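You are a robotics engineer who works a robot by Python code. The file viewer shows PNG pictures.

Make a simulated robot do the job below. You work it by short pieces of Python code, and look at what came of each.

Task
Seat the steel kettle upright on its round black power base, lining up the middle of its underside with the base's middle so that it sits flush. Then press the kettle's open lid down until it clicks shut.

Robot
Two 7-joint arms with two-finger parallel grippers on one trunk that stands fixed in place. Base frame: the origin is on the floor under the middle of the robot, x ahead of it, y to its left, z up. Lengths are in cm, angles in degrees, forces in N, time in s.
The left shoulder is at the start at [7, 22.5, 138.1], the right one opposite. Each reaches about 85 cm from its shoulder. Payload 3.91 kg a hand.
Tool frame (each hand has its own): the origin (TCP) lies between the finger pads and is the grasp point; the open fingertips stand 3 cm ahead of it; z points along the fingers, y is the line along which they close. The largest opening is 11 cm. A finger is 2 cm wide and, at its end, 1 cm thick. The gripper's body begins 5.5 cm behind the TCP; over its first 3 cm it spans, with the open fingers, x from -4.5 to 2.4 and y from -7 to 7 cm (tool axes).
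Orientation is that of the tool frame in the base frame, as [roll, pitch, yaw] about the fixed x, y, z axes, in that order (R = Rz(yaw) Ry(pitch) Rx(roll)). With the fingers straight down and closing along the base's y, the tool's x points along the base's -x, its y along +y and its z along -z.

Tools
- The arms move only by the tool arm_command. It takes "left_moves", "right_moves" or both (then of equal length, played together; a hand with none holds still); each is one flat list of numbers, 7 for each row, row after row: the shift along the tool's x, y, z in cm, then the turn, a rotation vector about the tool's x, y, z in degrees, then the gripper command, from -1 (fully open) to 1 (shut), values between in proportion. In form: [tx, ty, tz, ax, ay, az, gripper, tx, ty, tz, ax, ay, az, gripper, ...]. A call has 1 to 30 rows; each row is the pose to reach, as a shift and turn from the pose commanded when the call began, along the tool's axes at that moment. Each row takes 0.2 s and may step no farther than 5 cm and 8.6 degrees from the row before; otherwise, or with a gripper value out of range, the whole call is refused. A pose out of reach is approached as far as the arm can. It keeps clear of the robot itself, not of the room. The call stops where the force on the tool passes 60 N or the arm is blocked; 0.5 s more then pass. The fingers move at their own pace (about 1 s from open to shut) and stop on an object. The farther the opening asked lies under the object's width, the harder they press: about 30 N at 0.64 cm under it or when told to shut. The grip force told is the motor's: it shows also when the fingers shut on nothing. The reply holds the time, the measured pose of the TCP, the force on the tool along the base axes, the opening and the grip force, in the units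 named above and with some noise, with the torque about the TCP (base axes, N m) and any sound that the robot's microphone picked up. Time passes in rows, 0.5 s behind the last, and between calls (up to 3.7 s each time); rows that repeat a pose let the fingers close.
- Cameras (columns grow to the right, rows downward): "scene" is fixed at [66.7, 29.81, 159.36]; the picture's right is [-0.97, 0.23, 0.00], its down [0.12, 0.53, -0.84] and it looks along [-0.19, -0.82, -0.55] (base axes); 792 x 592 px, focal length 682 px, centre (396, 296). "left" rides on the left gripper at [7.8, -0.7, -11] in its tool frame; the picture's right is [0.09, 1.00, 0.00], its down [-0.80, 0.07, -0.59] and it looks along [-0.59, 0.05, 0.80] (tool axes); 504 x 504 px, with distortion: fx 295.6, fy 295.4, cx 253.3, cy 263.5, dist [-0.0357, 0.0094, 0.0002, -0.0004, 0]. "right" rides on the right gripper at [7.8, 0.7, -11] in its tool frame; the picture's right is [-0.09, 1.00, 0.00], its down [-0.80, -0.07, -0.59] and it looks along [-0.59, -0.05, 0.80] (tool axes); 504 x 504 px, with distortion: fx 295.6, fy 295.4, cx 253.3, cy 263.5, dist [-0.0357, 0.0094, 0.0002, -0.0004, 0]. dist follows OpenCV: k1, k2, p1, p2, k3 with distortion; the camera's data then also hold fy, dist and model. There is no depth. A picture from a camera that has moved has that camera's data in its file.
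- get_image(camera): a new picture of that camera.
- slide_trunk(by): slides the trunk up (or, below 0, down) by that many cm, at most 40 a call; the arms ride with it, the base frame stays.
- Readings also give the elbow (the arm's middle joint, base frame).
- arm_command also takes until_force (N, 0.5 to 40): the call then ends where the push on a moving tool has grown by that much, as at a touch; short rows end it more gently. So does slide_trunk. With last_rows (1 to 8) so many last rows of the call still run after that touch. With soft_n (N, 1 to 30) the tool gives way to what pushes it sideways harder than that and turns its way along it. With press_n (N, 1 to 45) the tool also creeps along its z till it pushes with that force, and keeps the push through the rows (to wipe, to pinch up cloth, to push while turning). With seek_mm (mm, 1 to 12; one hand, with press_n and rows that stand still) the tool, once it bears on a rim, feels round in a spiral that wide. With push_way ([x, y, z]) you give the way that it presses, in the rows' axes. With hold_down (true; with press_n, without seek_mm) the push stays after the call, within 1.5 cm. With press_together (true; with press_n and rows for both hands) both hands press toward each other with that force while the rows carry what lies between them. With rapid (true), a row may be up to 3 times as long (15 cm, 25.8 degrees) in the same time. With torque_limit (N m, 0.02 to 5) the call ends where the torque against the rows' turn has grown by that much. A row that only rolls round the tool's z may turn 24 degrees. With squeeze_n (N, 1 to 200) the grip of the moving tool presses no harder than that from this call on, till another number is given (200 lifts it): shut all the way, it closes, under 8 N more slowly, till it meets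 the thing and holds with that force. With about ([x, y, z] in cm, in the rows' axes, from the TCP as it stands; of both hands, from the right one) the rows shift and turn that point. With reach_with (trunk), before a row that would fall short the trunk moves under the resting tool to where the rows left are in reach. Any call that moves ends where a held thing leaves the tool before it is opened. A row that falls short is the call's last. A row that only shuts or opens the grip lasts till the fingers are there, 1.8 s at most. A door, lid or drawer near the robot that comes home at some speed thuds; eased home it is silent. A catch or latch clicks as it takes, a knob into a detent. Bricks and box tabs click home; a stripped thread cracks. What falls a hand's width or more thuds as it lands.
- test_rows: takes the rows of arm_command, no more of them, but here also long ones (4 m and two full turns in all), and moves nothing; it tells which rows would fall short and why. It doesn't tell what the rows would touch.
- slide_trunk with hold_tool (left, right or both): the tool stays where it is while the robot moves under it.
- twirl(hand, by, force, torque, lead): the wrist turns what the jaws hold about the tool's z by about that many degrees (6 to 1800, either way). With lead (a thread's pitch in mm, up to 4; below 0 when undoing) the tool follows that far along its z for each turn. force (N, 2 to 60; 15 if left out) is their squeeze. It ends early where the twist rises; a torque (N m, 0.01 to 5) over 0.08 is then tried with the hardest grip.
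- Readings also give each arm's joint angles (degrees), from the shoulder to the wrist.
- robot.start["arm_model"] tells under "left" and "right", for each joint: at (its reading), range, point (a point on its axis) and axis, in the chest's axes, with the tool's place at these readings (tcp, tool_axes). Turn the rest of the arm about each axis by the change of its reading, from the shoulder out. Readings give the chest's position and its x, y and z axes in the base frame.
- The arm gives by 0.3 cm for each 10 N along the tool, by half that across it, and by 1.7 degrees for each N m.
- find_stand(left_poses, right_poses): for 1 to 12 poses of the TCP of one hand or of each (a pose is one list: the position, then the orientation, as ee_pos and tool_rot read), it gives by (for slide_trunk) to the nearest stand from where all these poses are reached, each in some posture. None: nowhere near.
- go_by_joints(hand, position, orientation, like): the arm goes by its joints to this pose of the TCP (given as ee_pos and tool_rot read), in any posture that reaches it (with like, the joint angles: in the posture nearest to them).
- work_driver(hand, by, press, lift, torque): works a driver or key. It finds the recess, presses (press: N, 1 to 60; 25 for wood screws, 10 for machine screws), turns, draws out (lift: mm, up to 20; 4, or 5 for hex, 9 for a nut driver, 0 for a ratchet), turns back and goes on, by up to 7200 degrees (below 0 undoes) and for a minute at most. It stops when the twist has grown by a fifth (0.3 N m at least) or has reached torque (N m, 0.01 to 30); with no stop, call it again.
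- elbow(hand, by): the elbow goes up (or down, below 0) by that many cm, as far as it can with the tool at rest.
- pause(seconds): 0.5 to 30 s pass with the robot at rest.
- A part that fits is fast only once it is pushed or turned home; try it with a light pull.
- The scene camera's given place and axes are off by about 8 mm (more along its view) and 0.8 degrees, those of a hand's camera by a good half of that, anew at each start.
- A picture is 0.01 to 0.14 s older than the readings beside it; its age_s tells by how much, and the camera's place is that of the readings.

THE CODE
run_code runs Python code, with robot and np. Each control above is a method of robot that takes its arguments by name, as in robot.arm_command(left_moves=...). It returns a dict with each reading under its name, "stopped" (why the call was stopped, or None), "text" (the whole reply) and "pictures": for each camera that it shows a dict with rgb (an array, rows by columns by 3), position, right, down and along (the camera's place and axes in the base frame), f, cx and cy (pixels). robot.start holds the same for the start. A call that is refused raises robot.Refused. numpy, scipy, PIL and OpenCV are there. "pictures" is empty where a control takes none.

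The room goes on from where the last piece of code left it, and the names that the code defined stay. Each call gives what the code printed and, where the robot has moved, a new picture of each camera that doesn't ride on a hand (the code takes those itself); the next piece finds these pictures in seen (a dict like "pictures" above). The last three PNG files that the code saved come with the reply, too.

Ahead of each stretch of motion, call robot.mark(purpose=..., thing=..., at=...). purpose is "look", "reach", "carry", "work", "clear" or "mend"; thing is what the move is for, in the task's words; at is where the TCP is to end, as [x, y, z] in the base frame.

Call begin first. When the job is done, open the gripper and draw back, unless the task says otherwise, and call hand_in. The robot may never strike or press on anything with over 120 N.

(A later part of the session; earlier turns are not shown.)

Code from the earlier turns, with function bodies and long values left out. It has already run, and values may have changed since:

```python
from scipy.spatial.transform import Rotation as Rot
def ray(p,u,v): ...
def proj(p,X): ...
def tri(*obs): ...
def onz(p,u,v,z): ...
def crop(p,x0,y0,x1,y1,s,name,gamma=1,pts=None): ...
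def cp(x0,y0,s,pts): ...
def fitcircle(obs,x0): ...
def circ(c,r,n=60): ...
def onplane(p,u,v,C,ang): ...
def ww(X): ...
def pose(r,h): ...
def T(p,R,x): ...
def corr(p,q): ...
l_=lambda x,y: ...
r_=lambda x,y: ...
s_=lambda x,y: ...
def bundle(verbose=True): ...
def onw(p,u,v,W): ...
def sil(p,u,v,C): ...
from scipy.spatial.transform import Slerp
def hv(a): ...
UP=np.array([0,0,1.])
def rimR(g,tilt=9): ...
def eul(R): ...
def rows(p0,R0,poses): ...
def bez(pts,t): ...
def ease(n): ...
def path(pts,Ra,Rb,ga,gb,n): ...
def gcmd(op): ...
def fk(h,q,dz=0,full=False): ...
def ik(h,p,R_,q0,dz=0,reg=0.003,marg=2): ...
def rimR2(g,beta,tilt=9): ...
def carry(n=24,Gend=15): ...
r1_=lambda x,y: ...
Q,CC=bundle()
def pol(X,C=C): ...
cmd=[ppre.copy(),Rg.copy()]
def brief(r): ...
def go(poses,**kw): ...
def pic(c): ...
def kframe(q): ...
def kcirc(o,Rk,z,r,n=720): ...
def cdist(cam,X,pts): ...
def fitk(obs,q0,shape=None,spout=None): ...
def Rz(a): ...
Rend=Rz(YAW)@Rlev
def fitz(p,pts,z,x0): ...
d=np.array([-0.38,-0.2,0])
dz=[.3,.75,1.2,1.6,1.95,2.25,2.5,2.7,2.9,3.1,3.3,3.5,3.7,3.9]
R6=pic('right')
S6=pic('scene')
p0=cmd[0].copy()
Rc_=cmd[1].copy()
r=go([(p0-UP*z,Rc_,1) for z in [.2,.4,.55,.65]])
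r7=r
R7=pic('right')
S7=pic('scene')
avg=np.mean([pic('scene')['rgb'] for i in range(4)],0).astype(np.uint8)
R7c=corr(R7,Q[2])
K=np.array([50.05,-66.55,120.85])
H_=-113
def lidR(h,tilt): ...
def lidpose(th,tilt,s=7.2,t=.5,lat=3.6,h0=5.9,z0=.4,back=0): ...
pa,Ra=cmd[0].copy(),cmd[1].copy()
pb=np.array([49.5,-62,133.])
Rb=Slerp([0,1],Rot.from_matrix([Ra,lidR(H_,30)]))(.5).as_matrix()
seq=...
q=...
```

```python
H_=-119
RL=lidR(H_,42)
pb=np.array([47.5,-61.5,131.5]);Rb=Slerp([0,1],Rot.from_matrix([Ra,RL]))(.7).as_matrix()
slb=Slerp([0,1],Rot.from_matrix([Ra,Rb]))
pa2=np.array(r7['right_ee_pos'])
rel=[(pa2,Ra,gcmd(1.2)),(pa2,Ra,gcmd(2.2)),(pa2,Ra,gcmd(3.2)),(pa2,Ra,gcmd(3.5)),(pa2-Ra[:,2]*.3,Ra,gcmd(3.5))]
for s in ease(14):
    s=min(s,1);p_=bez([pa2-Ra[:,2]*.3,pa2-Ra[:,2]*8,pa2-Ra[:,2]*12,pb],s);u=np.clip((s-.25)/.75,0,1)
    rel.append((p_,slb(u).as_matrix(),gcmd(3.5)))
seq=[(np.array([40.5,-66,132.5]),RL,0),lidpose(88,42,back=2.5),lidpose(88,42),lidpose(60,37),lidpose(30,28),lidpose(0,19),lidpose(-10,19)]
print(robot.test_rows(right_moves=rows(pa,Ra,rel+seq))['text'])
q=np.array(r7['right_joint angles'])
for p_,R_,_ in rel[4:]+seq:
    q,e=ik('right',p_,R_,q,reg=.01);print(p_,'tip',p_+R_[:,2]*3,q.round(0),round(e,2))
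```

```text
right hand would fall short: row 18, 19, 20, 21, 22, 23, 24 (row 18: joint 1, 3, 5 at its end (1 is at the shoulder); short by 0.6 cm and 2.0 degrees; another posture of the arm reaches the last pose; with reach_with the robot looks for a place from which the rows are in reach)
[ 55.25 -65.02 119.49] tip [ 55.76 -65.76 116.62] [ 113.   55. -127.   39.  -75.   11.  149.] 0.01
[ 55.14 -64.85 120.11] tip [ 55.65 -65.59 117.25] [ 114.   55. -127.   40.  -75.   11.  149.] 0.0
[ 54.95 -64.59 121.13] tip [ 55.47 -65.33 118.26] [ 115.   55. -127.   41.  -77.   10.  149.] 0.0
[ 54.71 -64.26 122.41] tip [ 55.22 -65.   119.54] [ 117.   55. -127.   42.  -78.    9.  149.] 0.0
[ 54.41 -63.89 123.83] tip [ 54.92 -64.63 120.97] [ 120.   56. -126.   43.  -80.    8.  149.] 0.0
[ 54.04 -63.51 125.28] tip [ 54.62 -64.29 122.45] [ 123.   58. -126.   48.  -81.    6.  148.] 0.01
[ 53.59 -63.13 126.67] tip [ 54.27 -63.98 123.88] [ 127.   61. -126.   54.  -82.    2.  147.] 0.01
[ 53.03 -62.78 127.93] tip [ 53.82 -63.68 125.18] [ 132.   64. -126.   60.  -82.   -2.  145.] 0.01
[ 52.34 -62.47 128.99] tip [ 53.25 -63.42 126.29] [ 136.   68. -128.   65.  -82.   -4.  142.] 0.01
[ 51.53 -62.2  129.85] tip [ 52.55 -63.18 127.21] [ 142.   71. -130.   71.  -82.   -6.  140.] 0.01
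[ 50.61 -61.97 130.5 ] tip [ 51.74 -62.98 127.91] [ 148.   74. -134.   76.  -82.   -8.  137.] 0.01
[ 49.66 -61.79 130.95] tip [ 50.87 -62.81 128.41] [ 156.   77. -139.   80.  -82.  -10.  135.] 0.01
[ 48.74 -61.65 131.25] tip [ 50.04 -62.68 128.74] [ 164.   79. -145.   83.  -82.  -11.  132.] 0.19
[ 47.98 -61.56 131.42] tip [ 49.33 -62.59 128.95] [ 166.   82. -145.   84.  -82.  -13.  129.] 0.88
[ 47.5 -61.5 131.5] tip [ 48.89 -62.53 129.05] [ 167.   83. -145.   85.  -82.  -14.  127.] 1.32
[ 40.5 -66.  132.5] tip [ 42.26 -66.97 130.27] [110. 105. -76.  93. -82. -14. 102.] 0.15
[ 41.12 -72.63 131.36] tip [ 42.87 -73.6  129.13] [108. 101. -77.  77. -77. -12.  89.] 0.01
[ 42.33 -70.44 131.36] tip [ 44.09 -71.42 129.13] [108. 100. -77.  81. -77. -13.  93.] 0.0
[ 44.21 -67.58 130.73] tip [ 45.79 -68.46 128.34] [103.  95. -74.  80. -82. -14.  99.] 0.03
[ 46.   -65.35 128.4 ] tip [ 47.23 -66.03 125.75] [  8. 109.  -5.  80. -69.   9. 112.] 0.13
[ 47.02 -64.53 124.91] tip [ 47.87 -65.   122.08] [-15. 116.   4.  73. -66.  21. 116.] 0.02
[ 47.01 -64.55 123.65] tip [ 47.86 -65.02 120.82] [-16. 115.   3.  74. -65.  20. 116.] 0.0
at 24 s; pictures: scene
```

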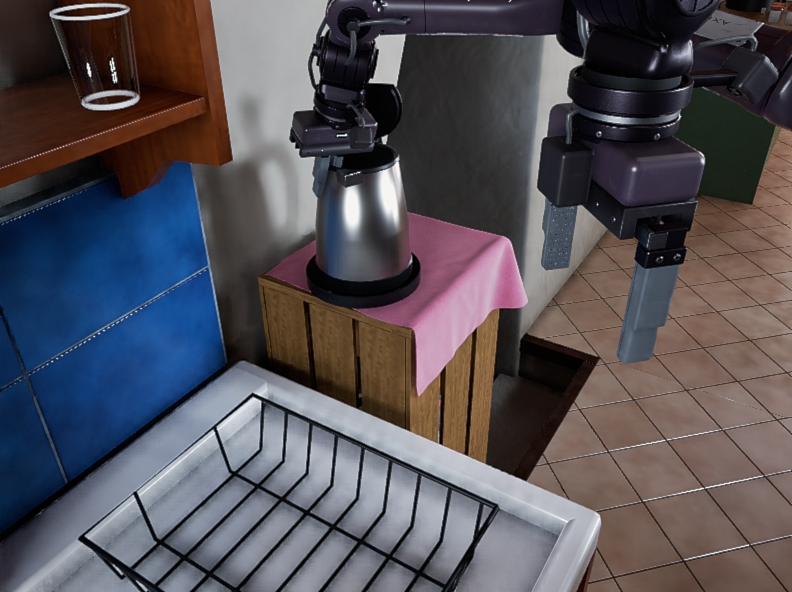

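```python
for dz in [0,6]:
  for lat in [3.9,1,-2.4]:
    for tl in [20,25,30,35,42]:
        es=[];q=np.array([140,65,-138,45,-78,5,90.])
        for th,bk in [(88,2.5),(88,0),(60,0),(30,0),(0,0)]:
            p_,R_,_=lidpose(th,tl,s=6.8,lat=lat,back=bk)
            q,e=ik('right',p_,R_,q,dz=dz,reg=.01,marg=3);es.append(f'{e:.1f}(j1 {q[0]:.0f},j2 {q[1]:.0f},j4 {q[3]:.0f})')
        print(dz,lat,tl,*es)
```

```text
0 3.9 20 3.0(j1 146,j2 68,j4 39) 3.2(j1 148,j2 69,j4 45) 2.9(j1 149,j2 70,j4 53) 1.9(j1 151,j2 73,j4 62) 0.4(j1 152,j2 77,j4 68)
0 3.9 25 2.5(j1 155,j2 74,j4 46) 2.7(j1 156,j2 75,j4 52) 2.5(j1 157,j2 76,j4 60) 1.6(j1 157,j2 79,j4 68) 0.4(j1 158,j2 84,j4 75)
0 3.9 30 2.5(j1 164,j2 80,j4 53) 2.7(j1 164,j2 81,j4 59) 2.5(j1 164,j2 82,j4 66) 1.7(j1 164,j2 86,j4 74) 0.3(j1 141,j2 92,j4 81)
0 3.9 35 0.4(j1 78,j2 97,j4 70) 0.1(j1 66,j2 97,j4 74) 0.0(j1 66,j2 96,j4 79) 0.0(j1 64,j2 97,j4 85) 0.0(j1 62,j2 99,j4 89)
0 3.9 42 0.1(j1 135,j2 101,j4 76) 0.0(j1 134,j2 101,j4 81) 0.0(j1 133,j2 101,j4 86) 0.0(j1 132,j2 102,j4 92) 0.0(j1 130,j2 104,j4 95)
0 1 20 1.0(j1 138,j2 62,j4 30) 1.0(j1 141,j2 63,j4 37) 0.6(j1 144,j2 65,j4 46) 0.0(j1 145,j2 68,j4 55) 0.0(j1 143,j2 71,j4 60)
0 1 25 0.0(j1 150,j2 70,j4 42) 0.1(j1 152,j2 71,j4 49) 0.0(j1 153,j2 73,j4 56) 0.0(j1 152,j2 75,j4 63) 0.0(j1 150,j2 77,j4 68)
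0 1 30 0.0(j1 158,j2 79,j4 51) 0.0(j1 161,j2 79,j4 57) 0.0(j1 160,j2 80,j4 64) 0.0(j1 158,j2 82,j4 70) 0.0(j1 156,j2 85,j4 74)
0 1 35 0.1(j1 166,j2 87,j4 59) 0.2(j1 167,j2 87,j4 64) 0.0(j1 166,j2 88,j4 70) 0.0(j1 165,j2 90,j4 76) 0.0(j1 163,j2 93,j4 80)
0 1 42 0.0(j1 152,j2 97,j4 68) 0.0(j1 152,j2 97,j4 73) 0.0(j1 151,j2 97,j4 79) 0.0(j1 149,j2 98,j4 84) 0.0(j1 147,j2 100,j4 87)
0 -2.4 20 1.6(j1 124,j2 54,j4 13) 0.8(j1 122,j2 51,j4 13) 0.0(j1 125,j2 52,j4 21) 0.0(j1 130,j2 59,j4 37) 0.0(j1 128,j2 63,j4 45)
0 -2.4 25 0.1(j1 131,j2 58,j4 22) 0.0(j1 136,j2 61,j4 32) 0.0(j1 139,j2 64,j4 42) 0.0(j1 139,j2 67,j4 51) 0.0(j1 136,j2 70,j4 56)
0 -2.4 30 0.0(j1 142,j2 69,j4 38) 0.0(j1 144,j2 71,j4 45) 0.0(j1 144,j2 73,j4 53) 0.0(j1 143,j2 75,j4 60) 0.0(j1 140,j2 77,j4 64)
0 -2.4 35 0.0(j1 150,j2 78,j4 49) 0.0(j1 151,j2 79,j4 54) 0.0(j1 150,j2 80,j4 61) 0.0(j1 148,j2 81,j4 67) 0.0(j1 145,j2 83,j4 71)
0 -2.4 42 0.0(j1 153,j2 89,j4 60) 0.0(j1 153,j2 89,j4 65) 0.0(j1 152,j2 90,j4 71) 0.0(j1 150,j2 91,j4 76) 0.0(j1 147,j2 92,j4 79)
6 3.9 20 0.6(j1 150,j2 77,j4 49) 0.8(j1 151,j2 77,j4 55) 0.6(j1 152,j2 78,j4 62) 0.0(j1 151,j2 81,j4 69) 0.0(j1 147,j2 82,j4 72)
6 3.9 25 0.8(j1 160,j2 84,j4 56) 1.0(j1 160,j2 85,j4 61) 0.7(j1 159,j2 86,j4 68) 0.0(j1 158,j2 88,j4 75) 0.0(j1 153,j2 90,j4 78)
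6 3.9 30 0.2(j1 122,j2 94,j4 66) 0.1(j1 115,j2 94,j4 71) 0.0(j1 114,j2 94,j4 76) 0.0(j1 112,j2 94,j4 82) 0.0(j1 109,j2 95,j4 84)
6 3.9 35 0.0(j1 147,j2 101,j4 71) 0.0(j1 147,j2 101,j4 76) 0.0(j1 146,j2 100,j4 82) 0.0(j1 144,j2 101,j4 86) 0.0(j1 143,j2 102,j4 89)
6 3.9 42 0.0(j1 143,j2 108,j4 80) 0.0(j1 143,j2 108,j4 84) 0.0(j1 143,j2 108,j4 89) 0.0(j1 142,j2 108,j4 94) 0.0(j1 140,j2 110,j4 95)
6 1 20 0.0(j1 136,j2 70,j4 39) 0.0(j1 138,j2 71,j4 45) 0.0(j1 139,j2 73,j4 53) 0.0(j1 136,j2 74,j4 60) 0.0(j1 133,j2 76,j4 63)
6 1 25 0.0(j1 145,j2 79,j4 49) 0.0(j1 146,j2 79,j4 55) 0.0(j1 145,j2 80,j4 61) 0.0(j1 143,j2 81,j4 67) 0.0(j1 139,j2 82,j4 71)
6 1 30 0.0(j1 150,j2 87,j4 57) 0.0(j1 150,j2 87,j4 62) 0.0(j1 148,j2 88,j4 68) 0.0(j1 146,j2 88,j4 74) 0.0(j1 143,j2 89,j4 77)
6 1 35 0.0(j1 149,j2 94,j4 64) 0.0(j1 148,j2 94,j4 69) 0.0(j1 147,j2 94,j4 75) 0.0(j1 145,j2 95,j4 80) 0.0(j1 143,j2 95,j4 82)
6 1 42 0.0(j1 145,j2 103,j4 73) 0.0(j1 145,j2 103,j4 78) 0.0(j1 144,j2 102,j4 83) 0.0(j1 143,j2 103,j4 87) 0.0(j1 141,j2 103,j4 89)
6 -2.4 20 0.3(j1 117,j2 56,j4 17) 0.0(j1 122,j2 58,j4 25) 0.0(j1 126,j2 62,j4 37) 0.0(j1 126,j2 65,j4 46) 0.0(j1 122,j2 67,j4 50)
6 -2.4 25 0.0(j1 131,j2 68,j4 35) 0.0(j1 133,j2 69,j4 42) 0.0(j1 134,j2 71,j4 50) 0.0(j1 132,j2 72,j4 56) 0.0(j1 128,j2 74,j4 60)
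6 -2.4 30 0.0(j1 140,j2 76,j4 47) 0.0(j1 141,j2 77,j4 52) 0.0(j1 140,j2 78,j4 59) 0.0(j1 138,j2 79,j4 64) 0.0(j1 134,j2 80,j4 67)
6 -2.4 35 0.0(j1 146,j2 84,j4 55) 0.0(j1 146,j2 85,j4 60) 0.0(j1 145,j2 85,j4 66) 0.0(j1 143,j2 85,j4 71) 0.0(j1 139,j2 86,j4 74)
6 -2.4 42 0.0(j1 147,j2 95,j4 64) 0.0(j1 147,j2 95,j4 69) 0.0(j1 146,j2 95,j4 75) 0.0(j1 144,j2 94,j4 79) 0.0(j1 141,j2 95,j4 81)
at 24 s; pictures: none, as the robot has not moved
```

```python
RL=lidR(H_,30)
pb=np.array([52.3,-65,132.]);Rb=Slerp([0,1],Rot.from_matrix([Ra,RL]))(.7).as_matrix()
slb=Slerp([0,1],Rot.from_matrix([Ra,Rb]))
rel=[(pa2,Ra,gcmd(1.3)),(pa2,Ra,gcmd(2.4)),(pa2,Ra,gcmd(3.5)),(pa2,Ra,gcmd(3.5))]
for s in ease(13):
    s=min(s,1);p_=bez([pa2,pa2-Ra[:,2]*7,pa2-Ra[:,2]*11,pb],s);u=np.clip((s-.3)/.7,0,1)
    rel.append((p_,slb(u).as_matrix(),gcmd(3.5)))
LAT=-3.0
a=lidpose(88,30,s=6.8,lat=LAT,back=1.5)
seq=[(a[0]+UP*3.5,RL,0),a]+[lidpose(t,tl,s=6.8,lat=LAT) for t,tl in [(88,30),(60,28),(30,24),(0,20),(-10,20)]]
print(robot.test_rows(right_moves=rows(pa,Ra,rel+seq))['text'])
q=np.array(r7['right_joint angles'])
for p_,R_,_ in rel[4:]+seq:
    q,e=ik('right',p_,R_,q,reg=.01);print(p_,'tip',p_+R_[:,2]*3,q.round(0),round(e,2))
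```

```text
every row is in reach
[ 55.19 -64.93 119.83] tip [ 55.7  -65.67 116.97] [ 113.   55. -127.   40.  -75.   11.  149.] 0.01
[ 55.   -64.66 120.86] tip [ 55.52 -65.4  118.  ] [ 115.   55. -127.   41.  -76.   10.  149.] 0.0
[ 54.76 -64.33 122.17] tip [ 55.28 -65.07 119.31] [ 117.   55. -127.   42.  -78.    9.  149.] 0.0
[ 54.49 -63.99 123.63] tip [ 55.01 -64.73 120.77] [ 119.   55. -127.   43.  -80.    9.  149.] 0.0
[ 54.2  -63.69 125.12] tip [ 54.75 -64.44 122.27] [ 122.   56. -127.   45.  -81.    7.  148.] 0.0
[ 53.91 -63.47 126.56] tip [ 54.54 -64.26 123.73] [ 126.   58. -127.   49.  -82.    5.  144.] 0.0
[ 53.62 -63.39 127.88] tip [ 54.33 -64.19 125.08] [ 129.   60. -128.   52.  -82.    4.  140.] 0.0
[ 53.33 -63.46 129.03] tip [ 54.13 -64.27 126.26] [ 132.   62. -128.   54.  -82.    3.  136.] 0.0
[ 53.06 -63.68 130.  ] tip [ 53.94 -64.49 127.25] [ 134.   63. -128.   56.  -82.    2.  132.] 0.0
[ 52.8  -64.01 130.78] tip [ 53.75 -64.83 128.05] [ 136.   64. -129.   57.  -82.    2.  127.] 0.0
[ 52.58 -64.4  131.37] tip [ 53.59 -65.21 128.66] [ 138.   65. -129.   57.  -82.    1.  123.] 0.0
[ 52.4  -64.76 131.77] tip [ 53.46 -65.57 129.08] [ 139.   66. -129.   57.  -81.    1.  120.] 0.0
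[ 52.3 -65.  132. ] tip [ 53.38 -65.8  129.32] [ 140.   66. -129.   57.  -81.    1.  118.] 0.0
[ 47.92 -75.27 134.66] tip [ 49.23 -76.   132.06] [ 141.   62. -140.   31.  -76.   18.   85.] 0.06
[ 47.92 -75.27 131.16] tip [ 49.23 -76.   128.56] [ 142.   68. -139.   39.  -73.   14.   87.] 0.01
[ 48.65 -73.96 131.16] tip [ 49.96 -74.69 128.56] [ 143.   69. -138.   43.  -74.   11.   90.] 0.01
[ 50.31 -71.19 130.51] tip [ 51.54 -71.87 127.86] [ 141.   68. -137.   47.  -75.   10.   95.] 0.0
[ 51.79 -68.96 128.23] tip [ 52.86 -69.55 125.49] [ 135.   64. -137.   46.  -75.   14.   99.] 0.01
[ 52.55 -68.05 124.91] tip [ 53.45 -68.55 122.09] [ 128.   61. -137.   43.  -73.   19.  100.] 0.01
[ 52.54 -68.06 123.72] tip [ 53.44 -68.56 120.9 ] [ 127.   62. -136.   44.  -72.   18.  101.] 0.0
at 24 s; pictures: scene
```

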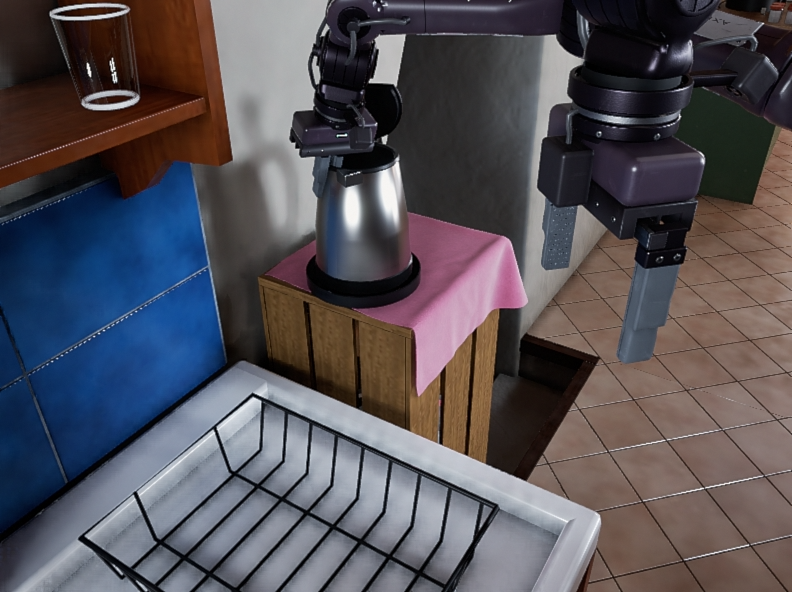

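```python
rel=[(pa,Ra,gcmd(1.0)),(pa,Ra,gcmd(1.8)),(pa,Ra,gcmd(2.8)),(pa,Ra,gcmd(3.5))]
for i,s in enumerate(ease(13)):
    s=min(s,1);p_=bez([pa,pa2-Ra[:,2]*7,pa2-Ra[:,2]*11,pb],s);u=np.clip((s-.3)/.7,0,1)
    rel.append((p_,slb(u).as_matrix(),gcmd(3.5*np.clip((10-i)/4,0,1))))
robot.mark(purpose='clear',thing='steel kettle',at=[float(x) for x in pb])
r=go(rel);r8=r
R8=pic('right');S8=pic('scene')
S8['rgb']=np.mean([pic('scene')['rgb'] for i in range(4)],0).astype(np.uint8)
R8['rgb']=np.mean([pic('right')['rgb'] for i in range(4)],0).astype(np.uint8)
crop(R8,0,0,400,340,3,'a.png',0.45);crop(S8,298,225,428,315,10,'c.png',0.4);crop(S8,300,50,430,200,8,'b.png',0.45)
```

```text
t 29.6 stopped None
right_ee_pos: [51.88, -64.95, 131.75]
right_tool_rot: [176.8, 26.6, 136.3]
right_force: [0.3, 0.1, -0.1]
right_moment: [0.01, 0.0, 0.0]
right_opening: 0.0
right_finger_force: 23.6
right_joint angles: [139.9, 69.4, -125.4, 61.1, -83.6, -2.7, 119.3]
right_elbow: [15.48, -49.98, 146.78]
right joints allow a turn about the tool's z of: [50.0, -290.0]
trunk travel left (down, up): [-87.6, 6.4]
chest position: [0.42, -0.43, 138.04]
cmd [ 52.3 -65.  132. ] [176.9   26.47 136.47]
at 30 s; pictures: scene, a.png, c.png, b.png
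```

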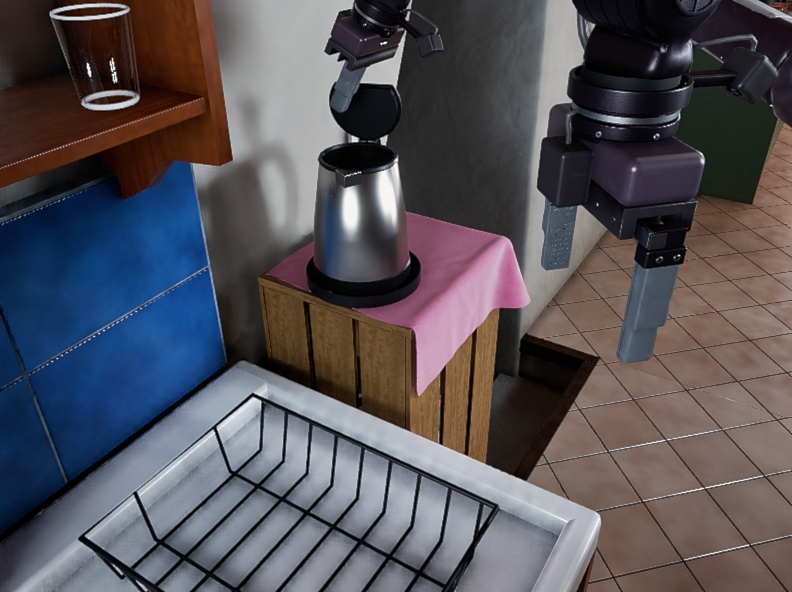

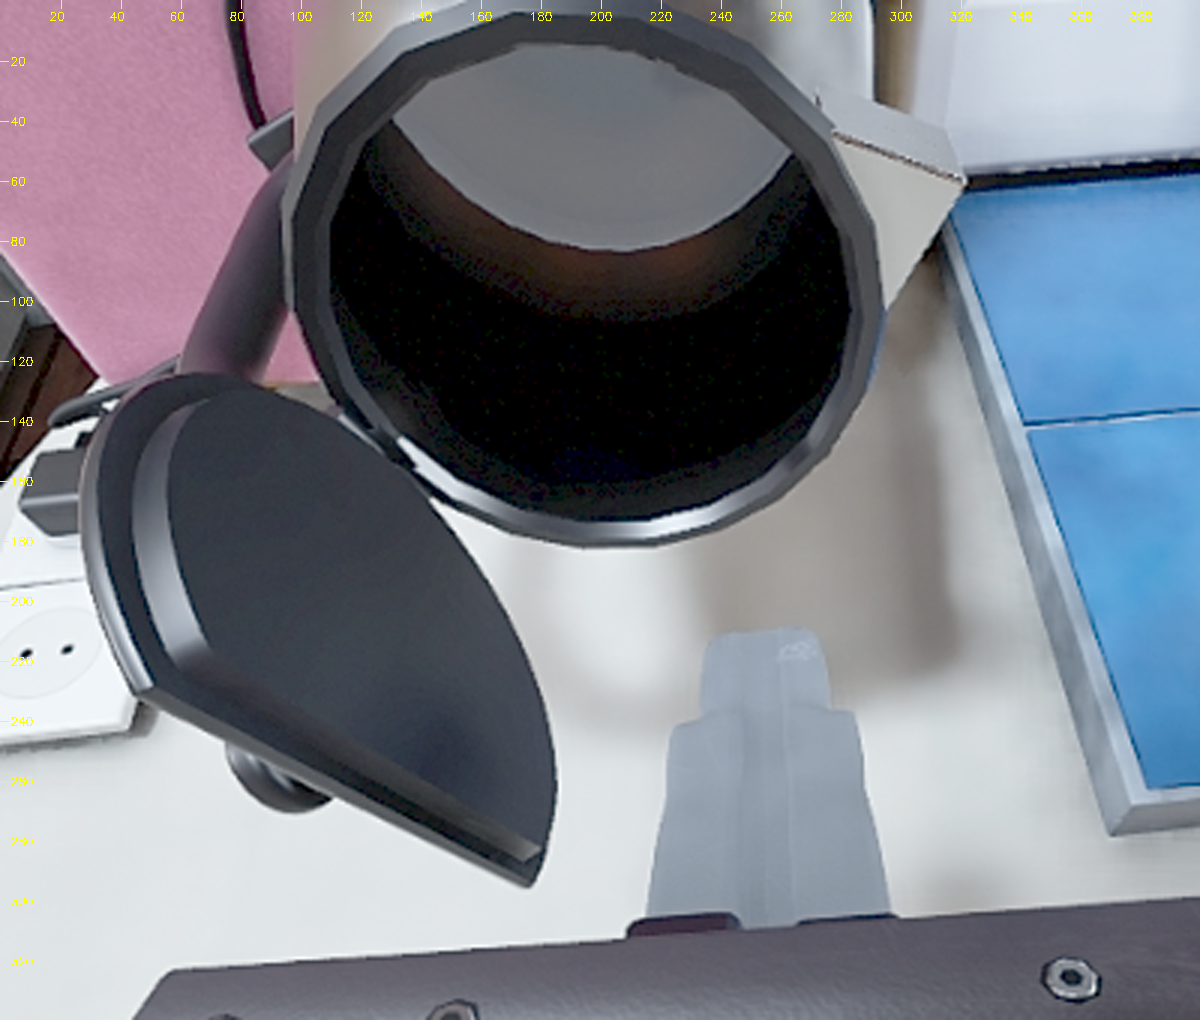

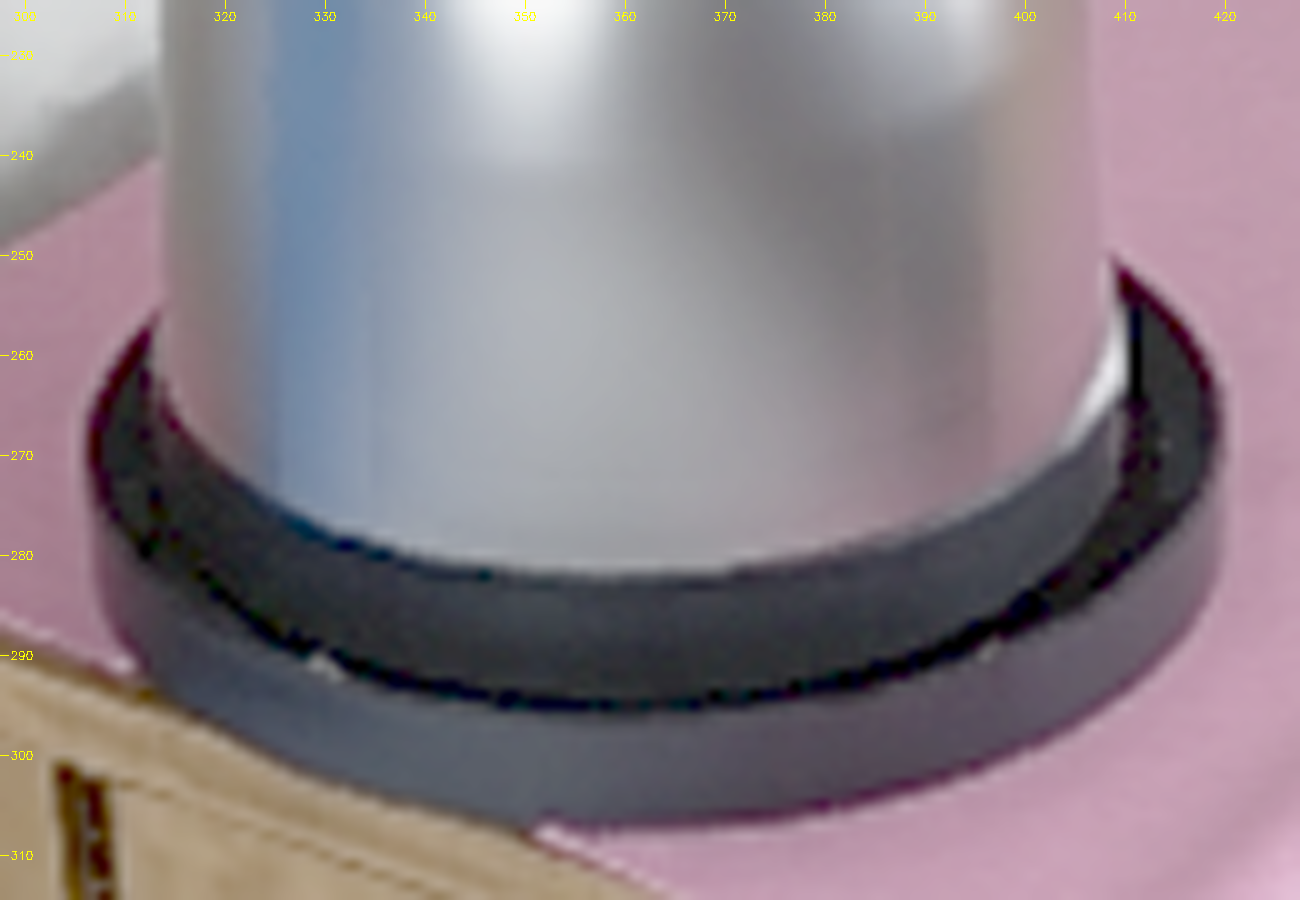

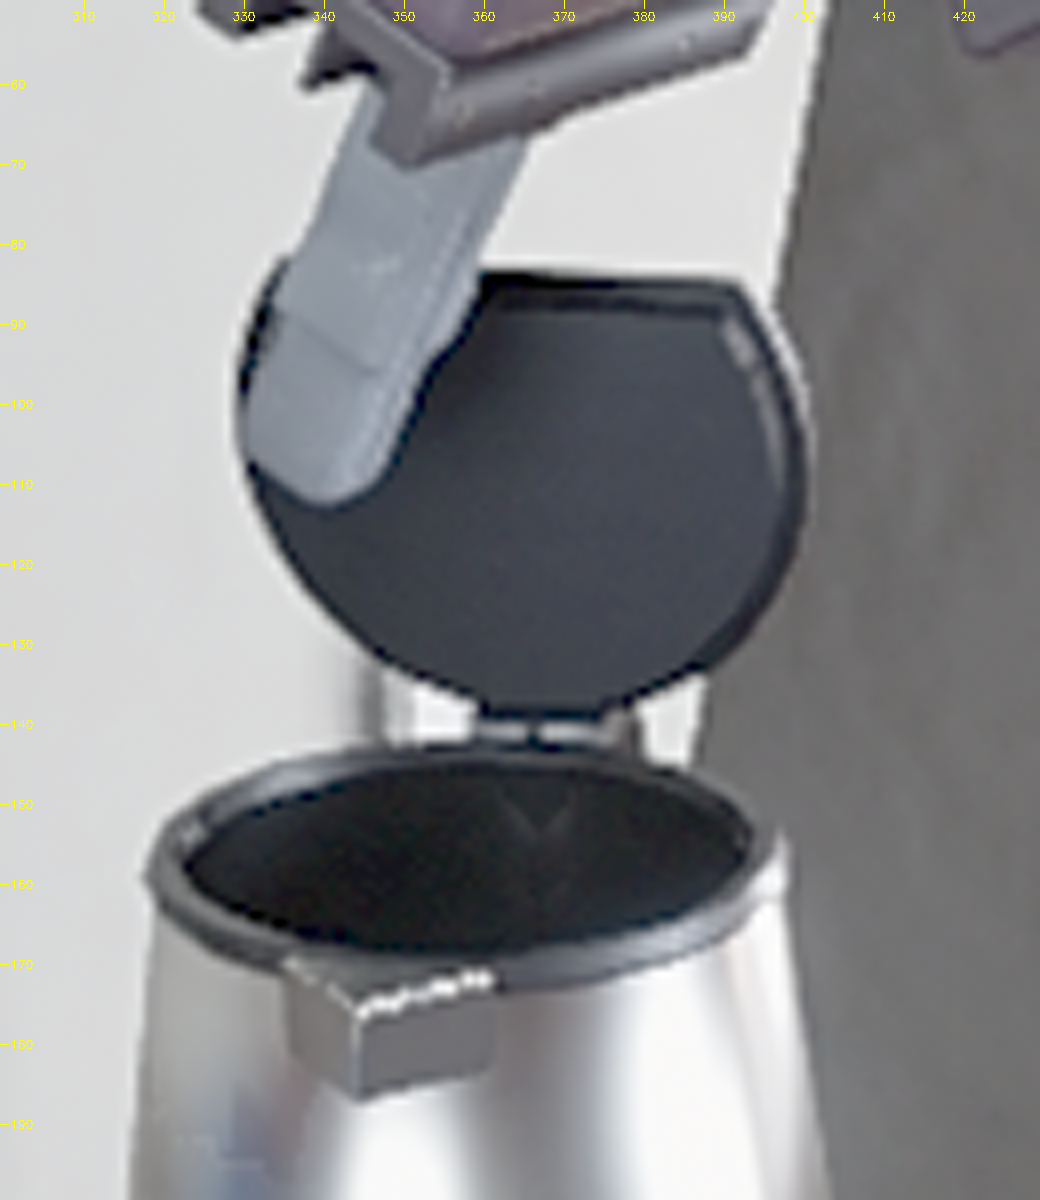

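```python
R8c,S8c=corr(R8,Q[2]),corr(S8,Q[0])
rimR8=cp(0,0,3,[(490,12),(400,52),(328,120),(293,215),(300,310),(520,534),(600,547),(680,541),(760,511),(825,458),(868,380),(881,300),(872,215),(828,135),(760,65),(680,22)])
rimS8=cp(300,50,8,[(143,875),(170,820),(240,775),(340,750),(690,770),(760,810),(787,855)])
bandS8=cp(298,225,10,[(160,420),(230,500),(340,549),(480,577),(620,584),(760,573),(900,540),(1020,485),(1105,410)])
print('rim',fitcircle([(R8c,rimR8),(S8c,rimS8)],[50,-66,121,6]))
k8=fitk([(R8c,'rim',rimR8),(S8c,'rim',rimS8),(S8c,'band',bandS8)],[50.3,-66.5,102,0,0],shape=(18.9,8.03,2.0))
a_=lambda x,y:(R8c,*cp(0,0,3,[(x,y)])[0]);b_=lambda x,y:(S8c,*cp(300,50,8,[(x,y)])[0])
c1=tri(a_(138,693),b_(742,281));c2=tri(a_(530,886),b_(285,257));spt=tri(a_(964,181),b_(358,1012));hg=tri(a_(388,448),b_(535,730))
print(c1,c2,spt,hg)
d=c2[0]-c1[0];print('edge dir',np.degrees(np.arctan2(d[1],d[0])),np.linalg.norm(d))
o8,Rk8=kframe(k8);K=o8+Rk8[:,2]*18.9;print(K,pol(spt[0],K),pol((c1[0]+c2[0])/2,K),pol(hg[0],K))
for z in [128,128.5,129]: print([pol(onz(*a_(x,y),z),K) for x,y in [(228,760),(290,812),(252,795)]])
```

```text
rim (array([ 50.21, -66.08, 121.8 ,   5.81]), np.float64(0.095))
[ 50.31 -66.5  102.34  -0.47   0.3 ] rms 1.0079085897851656
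(array([ 44.32, -68.19, 131.25]), [0.0, 0.0]) (array([ 52.12, -71.83, 131.21]), [0.08, 0.08]) (array([ 53.35, -59.24, 121.58]), [0.03, 0.03]) (array([ 47.86, -70.81, 122.15]), [0.11, 0.11])
edge dir -25.016893478100034 8.607624527127095
[ 50.41 -66.34 121.24] [  7.69  67.51 121.58] [   4.27 -120.84  131.23] [   5.14 -119.72  122.15]
[array([   9.78, -111.32,  128.  ]), array([ 11.05, -98.83, 128.  ]), array([  10.82, -104.29,  128.  ])]
[array([   8.99, -114.54,  128.5 ]), array([  10.09, -101.22,  128.5 ]), array([   9.91, -106.96,  128.5 ])]
[array([   8.23, -118.38,  129.  ]), array([   9.15, -104.12,  129.  ]), array([   9.03, -110.16,  129.  ])]
at 30 s; pictures: none, as the robot has not moved
```

```python
cmd[:]=pose(r8,'right')
K=np.array([50.25,-66.2,121.6]);H_=-115;LAT=-2.9
def lp_(th,tl,back=0): return lidpose(th,tl,s=7.1,t=.6,lat=LAT,h0=5.4,z0=.4,back=back)
a=lp_(83,30,1.3);RL=a[1]
def kco(X): d=X-K;return np.array([d@hv(H_),d@hv(H_-90),X[2]])
over=path([cmd[0],cmd[0]+UP*5.5+hv(H_)*1,a[0]+UP*5.8-hv(H_)*3,a[0]+UP*6+hv(H_)*1.2,a[0]],cmd[1],RL,1,1,13)
arc=[lp_(83,30,b) for b in [.85,.4]]+[lp_(t,20+10*t/83) for t in np.linspace(83,8,20)]
print(robot.test_rows(right_moves=rows(cmd[0],cmd[1],over+arc[::2]))['text'])
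for p_,R_,_ in over: print(p_,[kco(T(p_,R_,[1,y,3])) for y in (-1,1)])
```

```text
every row is in reach
[ 51.82 -65.09 132.42] [array([ -0.73,  -1.15, 129.25]), array([ -2.64,  -1.73, 129.35])]
[ 51.71 -65.44 133.45] [array([ -0.35,  -1.22, 130.28]), array([ -2.27,  -1.76, 130.37])]
[ 51.52 -66.1  134.59] [array([  0.33,  -1.36, 131.43]), array([ -1.6 ,  -1.86, 131.51])]
[ 51.25 -67.1  135.66] [array([  1.36,  -1.58, 132.5 ]), array([ -0.58,  -2.03, 132.58])]
[ 50.89 -68.4  136.5 ] [array([  2.69,  -1.84, 133.34]), array([  0.73,  -2.24, 133.41])]
[ 50.47 -69.85 137.01] [array([  4.19,  -2.13, 133.86]), array([  2.22,  -2.46, 133.92])]
[ 50.04 -71.28 137.13] [array([  5.68,  -2.38, 134.  ]), array([  3.7 ,  -2.65, 134.05])]
[ 49.64 -72.5  136.85] [array([  6.97,  -2.58, 133.72]), array([  4.98,  -2.79, 133.76])]
[ 49.32 -73.39 136.17] [array([  7.91,  -2.72, 133.05]), array([  5.91,  -2.87, 133.08])]
[ 49.14 -73.9  135.18] [array([  8.44,  -2.81, 132.07]), array([  6.45,  -2.9 , 132.09])]
[ 49.08 -74.06 134.03] [array([  8.61,  -2.86, 130.92]), array([  6.62,  -2.91, 130.93])]
[ 49.11 -74.   132.95] [array([  8.55,  -2.89, 129.84]), array([  6.55,  -2.9 , 129.85])]
[ 49.16 -73.89 132.22] [array([  8.43,  -2.9 , 129.12]), array([  6.43,  -2.9 , 129.12])]
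at 30 s; pictures: scene
```

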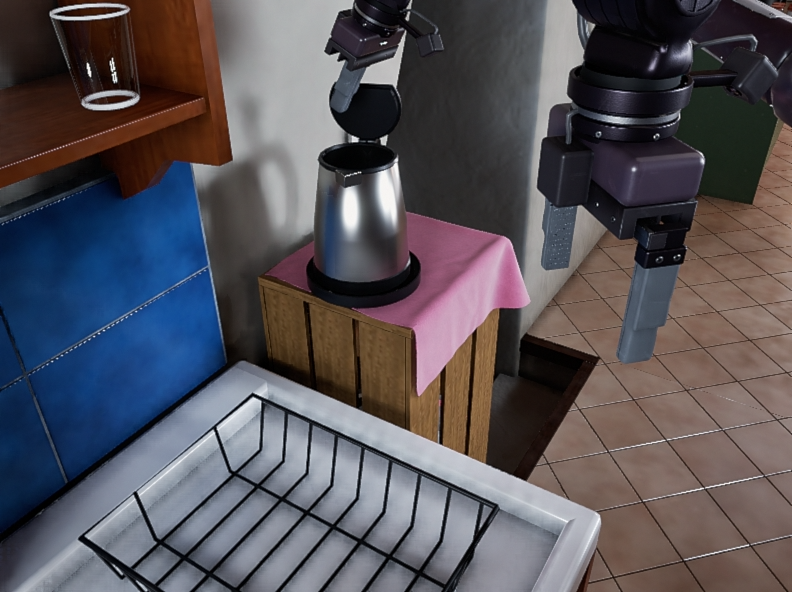

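```python
robot.mark(purpose='reach',thing="kettle's lid",at=[float(x) for x in a[0]])
r=go(over);r9=r
R9=pic('right');S9=pic('scene')
crop(R9,0,0,504,340,2,'a.png',0.45);crop(S9,300,30,440,200,6,'b.png',0.45)
```

```text
t 33.0 stopped None
right_ee_pos: [49.24, -73.76, 132.45]
right_tool_rot: [-179.8, 30.0, 155.0]
right_force: [0.7, 0.5, -0.5]
right_moment: [0.01, 0.0, -0.02]
right_opening: 0.0
right_finger_force: 23.5
right_joint angles: [140.2, 68.1, -130.3, 39.4, -77.6, 9.3, 83.0]
right_elbow: [16.02, -50.05, 147.17]
right joints allow a turn about the tool's z of: [90.0, -260.0]
trunk travel left (down, up): [-87.6, 6.4]
chest position: [0.42, -0.46, 137.99]
cmd [ 49.16 -73.89 132.22] [180.  30. 155.]
at 33 s; pictures: scene, a.png, b.png
```

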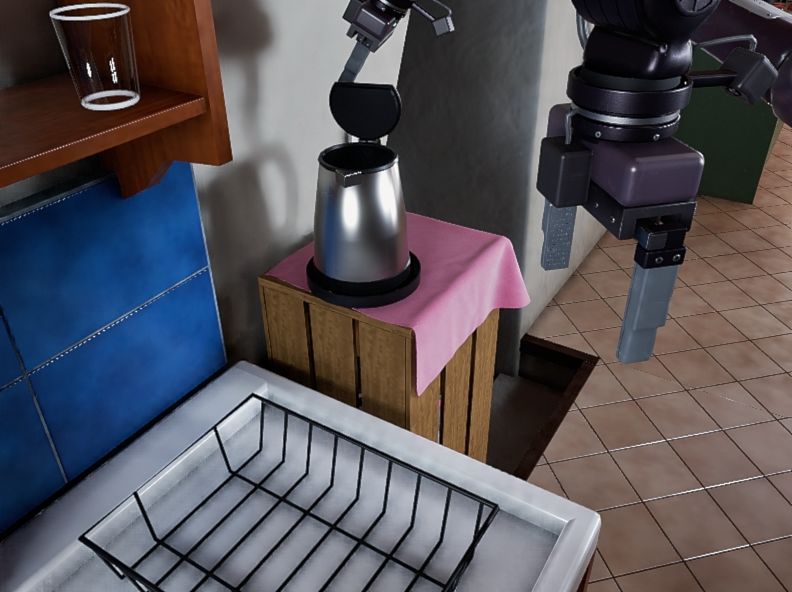

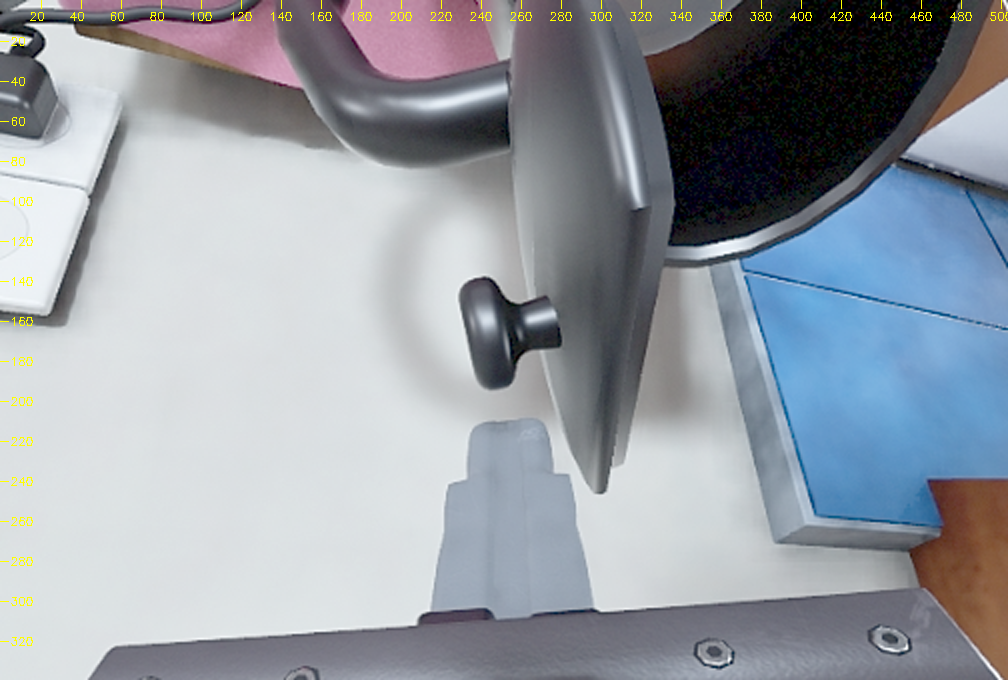

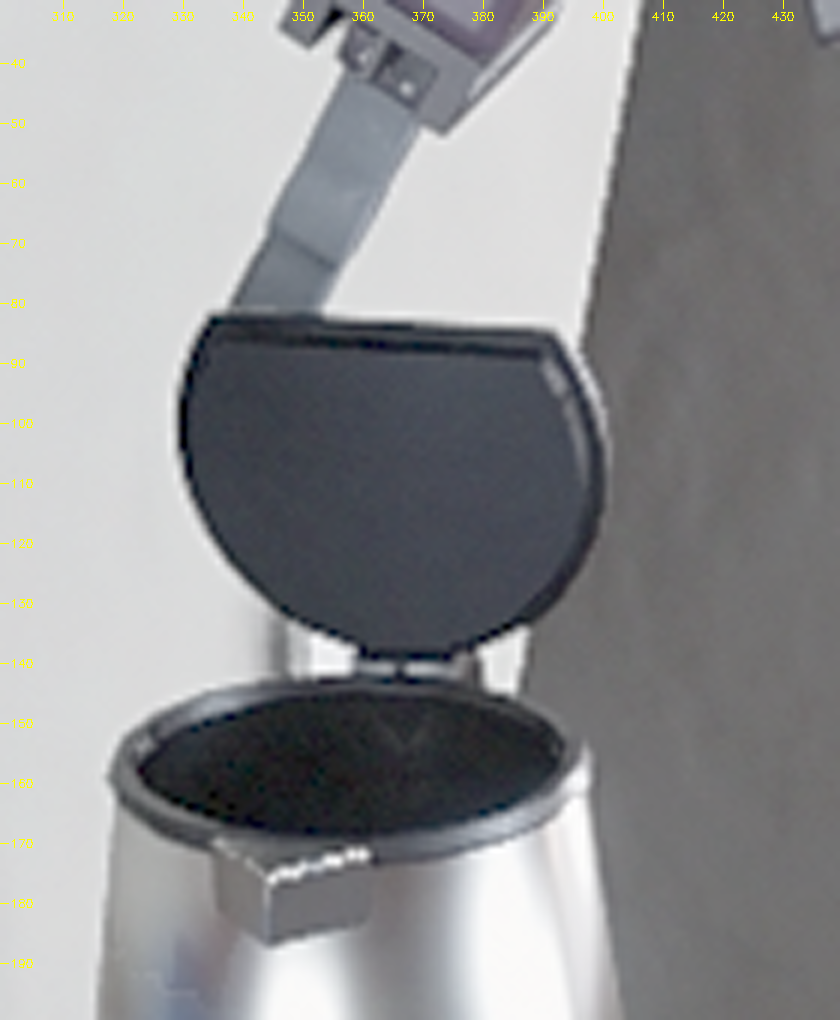

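```python
robot.mark(purpose='work',thing="kettle's lid",at=[float(x) for x in lp_(0,20)[0]])
r=go(arc,until_force=3.5);r10=r
R10=pic('right');S10=pic('scene')
print(kco(T(*pose(r,'right'),[1,1,3])))
crop(R10,0,0,504,340,2,'a.png',0.45);crop(S10,300,60,440,320,4,'b.png',0.45)
```

```text
t 37.9 stopped None
right_ee_pos: [52.87, -66.72, 126.99]
right_tool_rot: [-179.8, 21.1, 155.0]
right_force: [-0.2, 1.0, 0.8]
right_moment: [0.03, 0.02, -0.02]
right_opening: 0.0
right_finger_force: 23.3
right_joint angles: [131.4, 64.2, -130.6, 48.4, -77.8, 11.9, 96.8]
right_elbow: [18.56, -48.72, 146.57]
right joints allow a turn about the tool's z of: [80.0, -270.0]
trunk travel left (down, up): [-87.6, 6.4]
chest position: [0.59, -0.37, 138.02]
heard: click
cmd [ 52.98 -66.87 126.74] [180.    20.96 155.  ]
[ -1.63  -2.74 123.83]
at 38 s; pictures: scene, a.png, b.png
```

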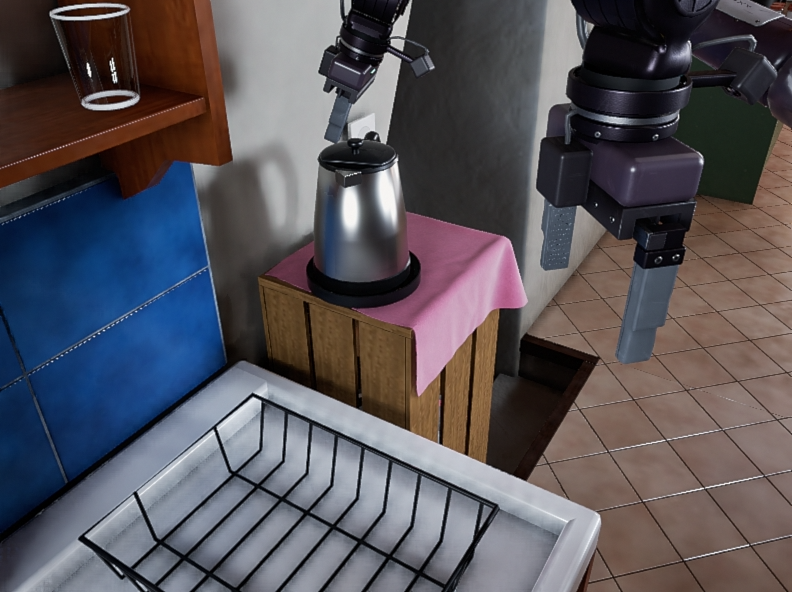

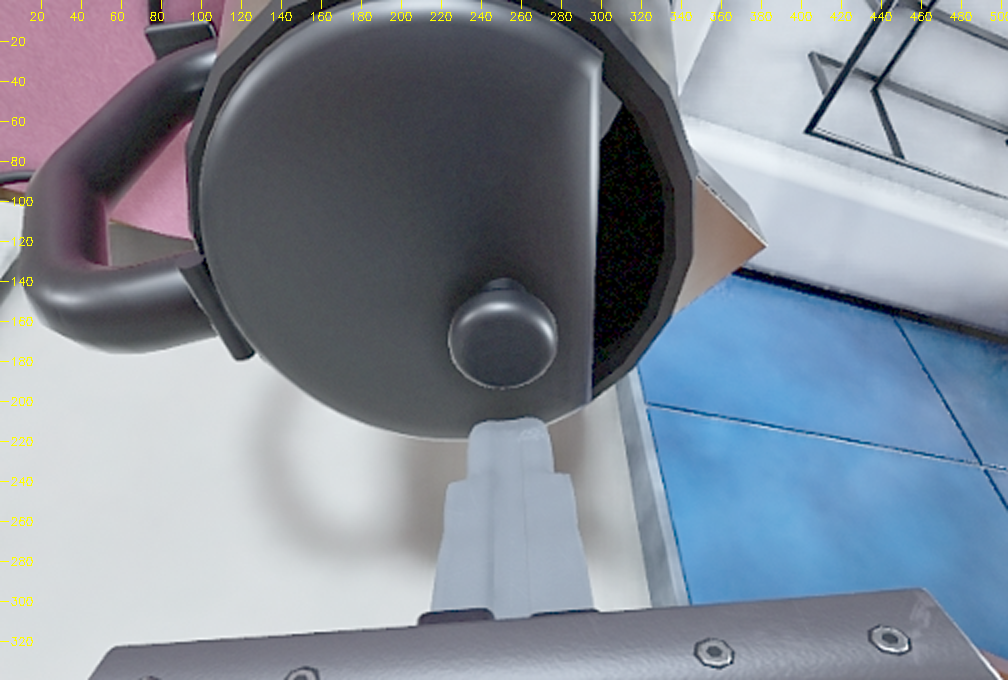

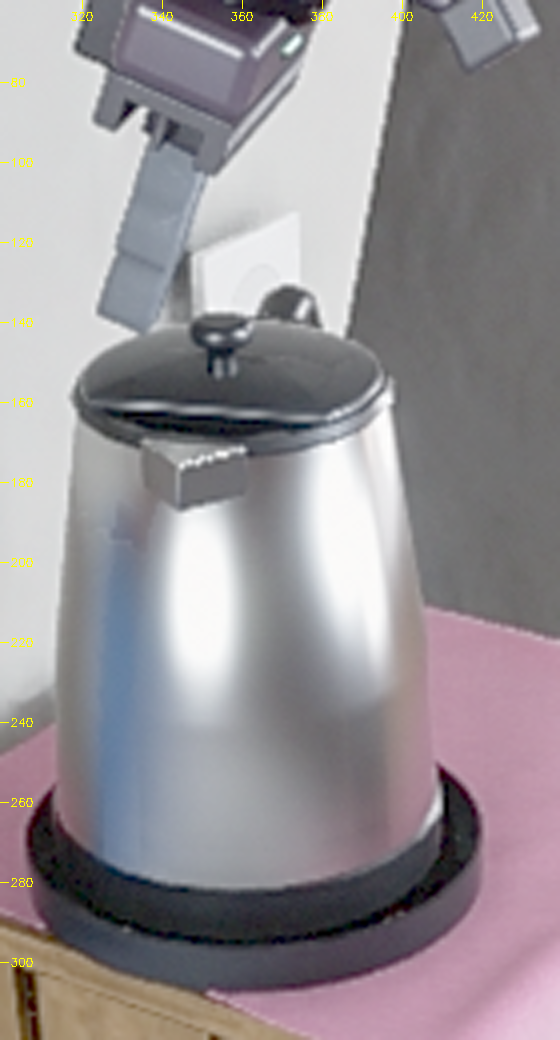

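```python
p0=cmd[0].copy();Rq=cmd[1].copy()
robot.mark(purpose='work',thing="kettle's lid",at=[float(x) for x in p0-UP*1.7])
r=go([(p0-UP*z,Rq,1) for z in [.35,.7,1.0,1.25,1.5,1.7,1.9,2.1,2.3,2.5,2.7,2.9]],until_force=10);r11=r
R11=pic('right');S11=pic('scene')
print(kco(T(*pose(r,'right'),[1,1,3])))
crop(R11,0,0,504,340,2,'a.png',0.45)
both=dict(S11);both['rgb']=np.hstack([S10['rgb'][110:320,300:430],S11['rgb'][110:320,300:430]]);crop(both,0,0,260,210,5,'b.png',0.45)
```

```text
t 40.2 stopped stopped in row 9 (right hand): the force on the tool changed by as much as was asked; the commanded pose now lies on the row's line, as far along as the tool got
right_ee_pos: [53.04, -66.59, 125.35]
right_tool_rot: [-179.7, 21.1, 155.0]
right_force: [-0.2, 0.2, 0.6]
right_moment: [-0.02, -0.02, -0.02]
right_opening: 0.0
right_finger_force: 23.6
right_joint angles: [129.5, 65.3, -129.6, 49.6, -76.3, 11.2, 97.6]
right_elbow: [18.49, -48.99, 145.93]
right joints allow a turn about the tool's z of: [80.0, -270.0]
trunk travel left (down, up): [-87.6, 6.4]
chest position: [0.55, -0.34, 138.01]
stopped in row 9 (right hand): the force on the tool changed by as much as was asked; the commanded pose now lies on the row's line, as far along as the tool got
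cmd [ 53.04 -66.59 125.35] [-179.7   21.1  155. ]
[ -1.81  -2.84 122.19]
at 40 s; pictures: scene, a.png, b.png
```

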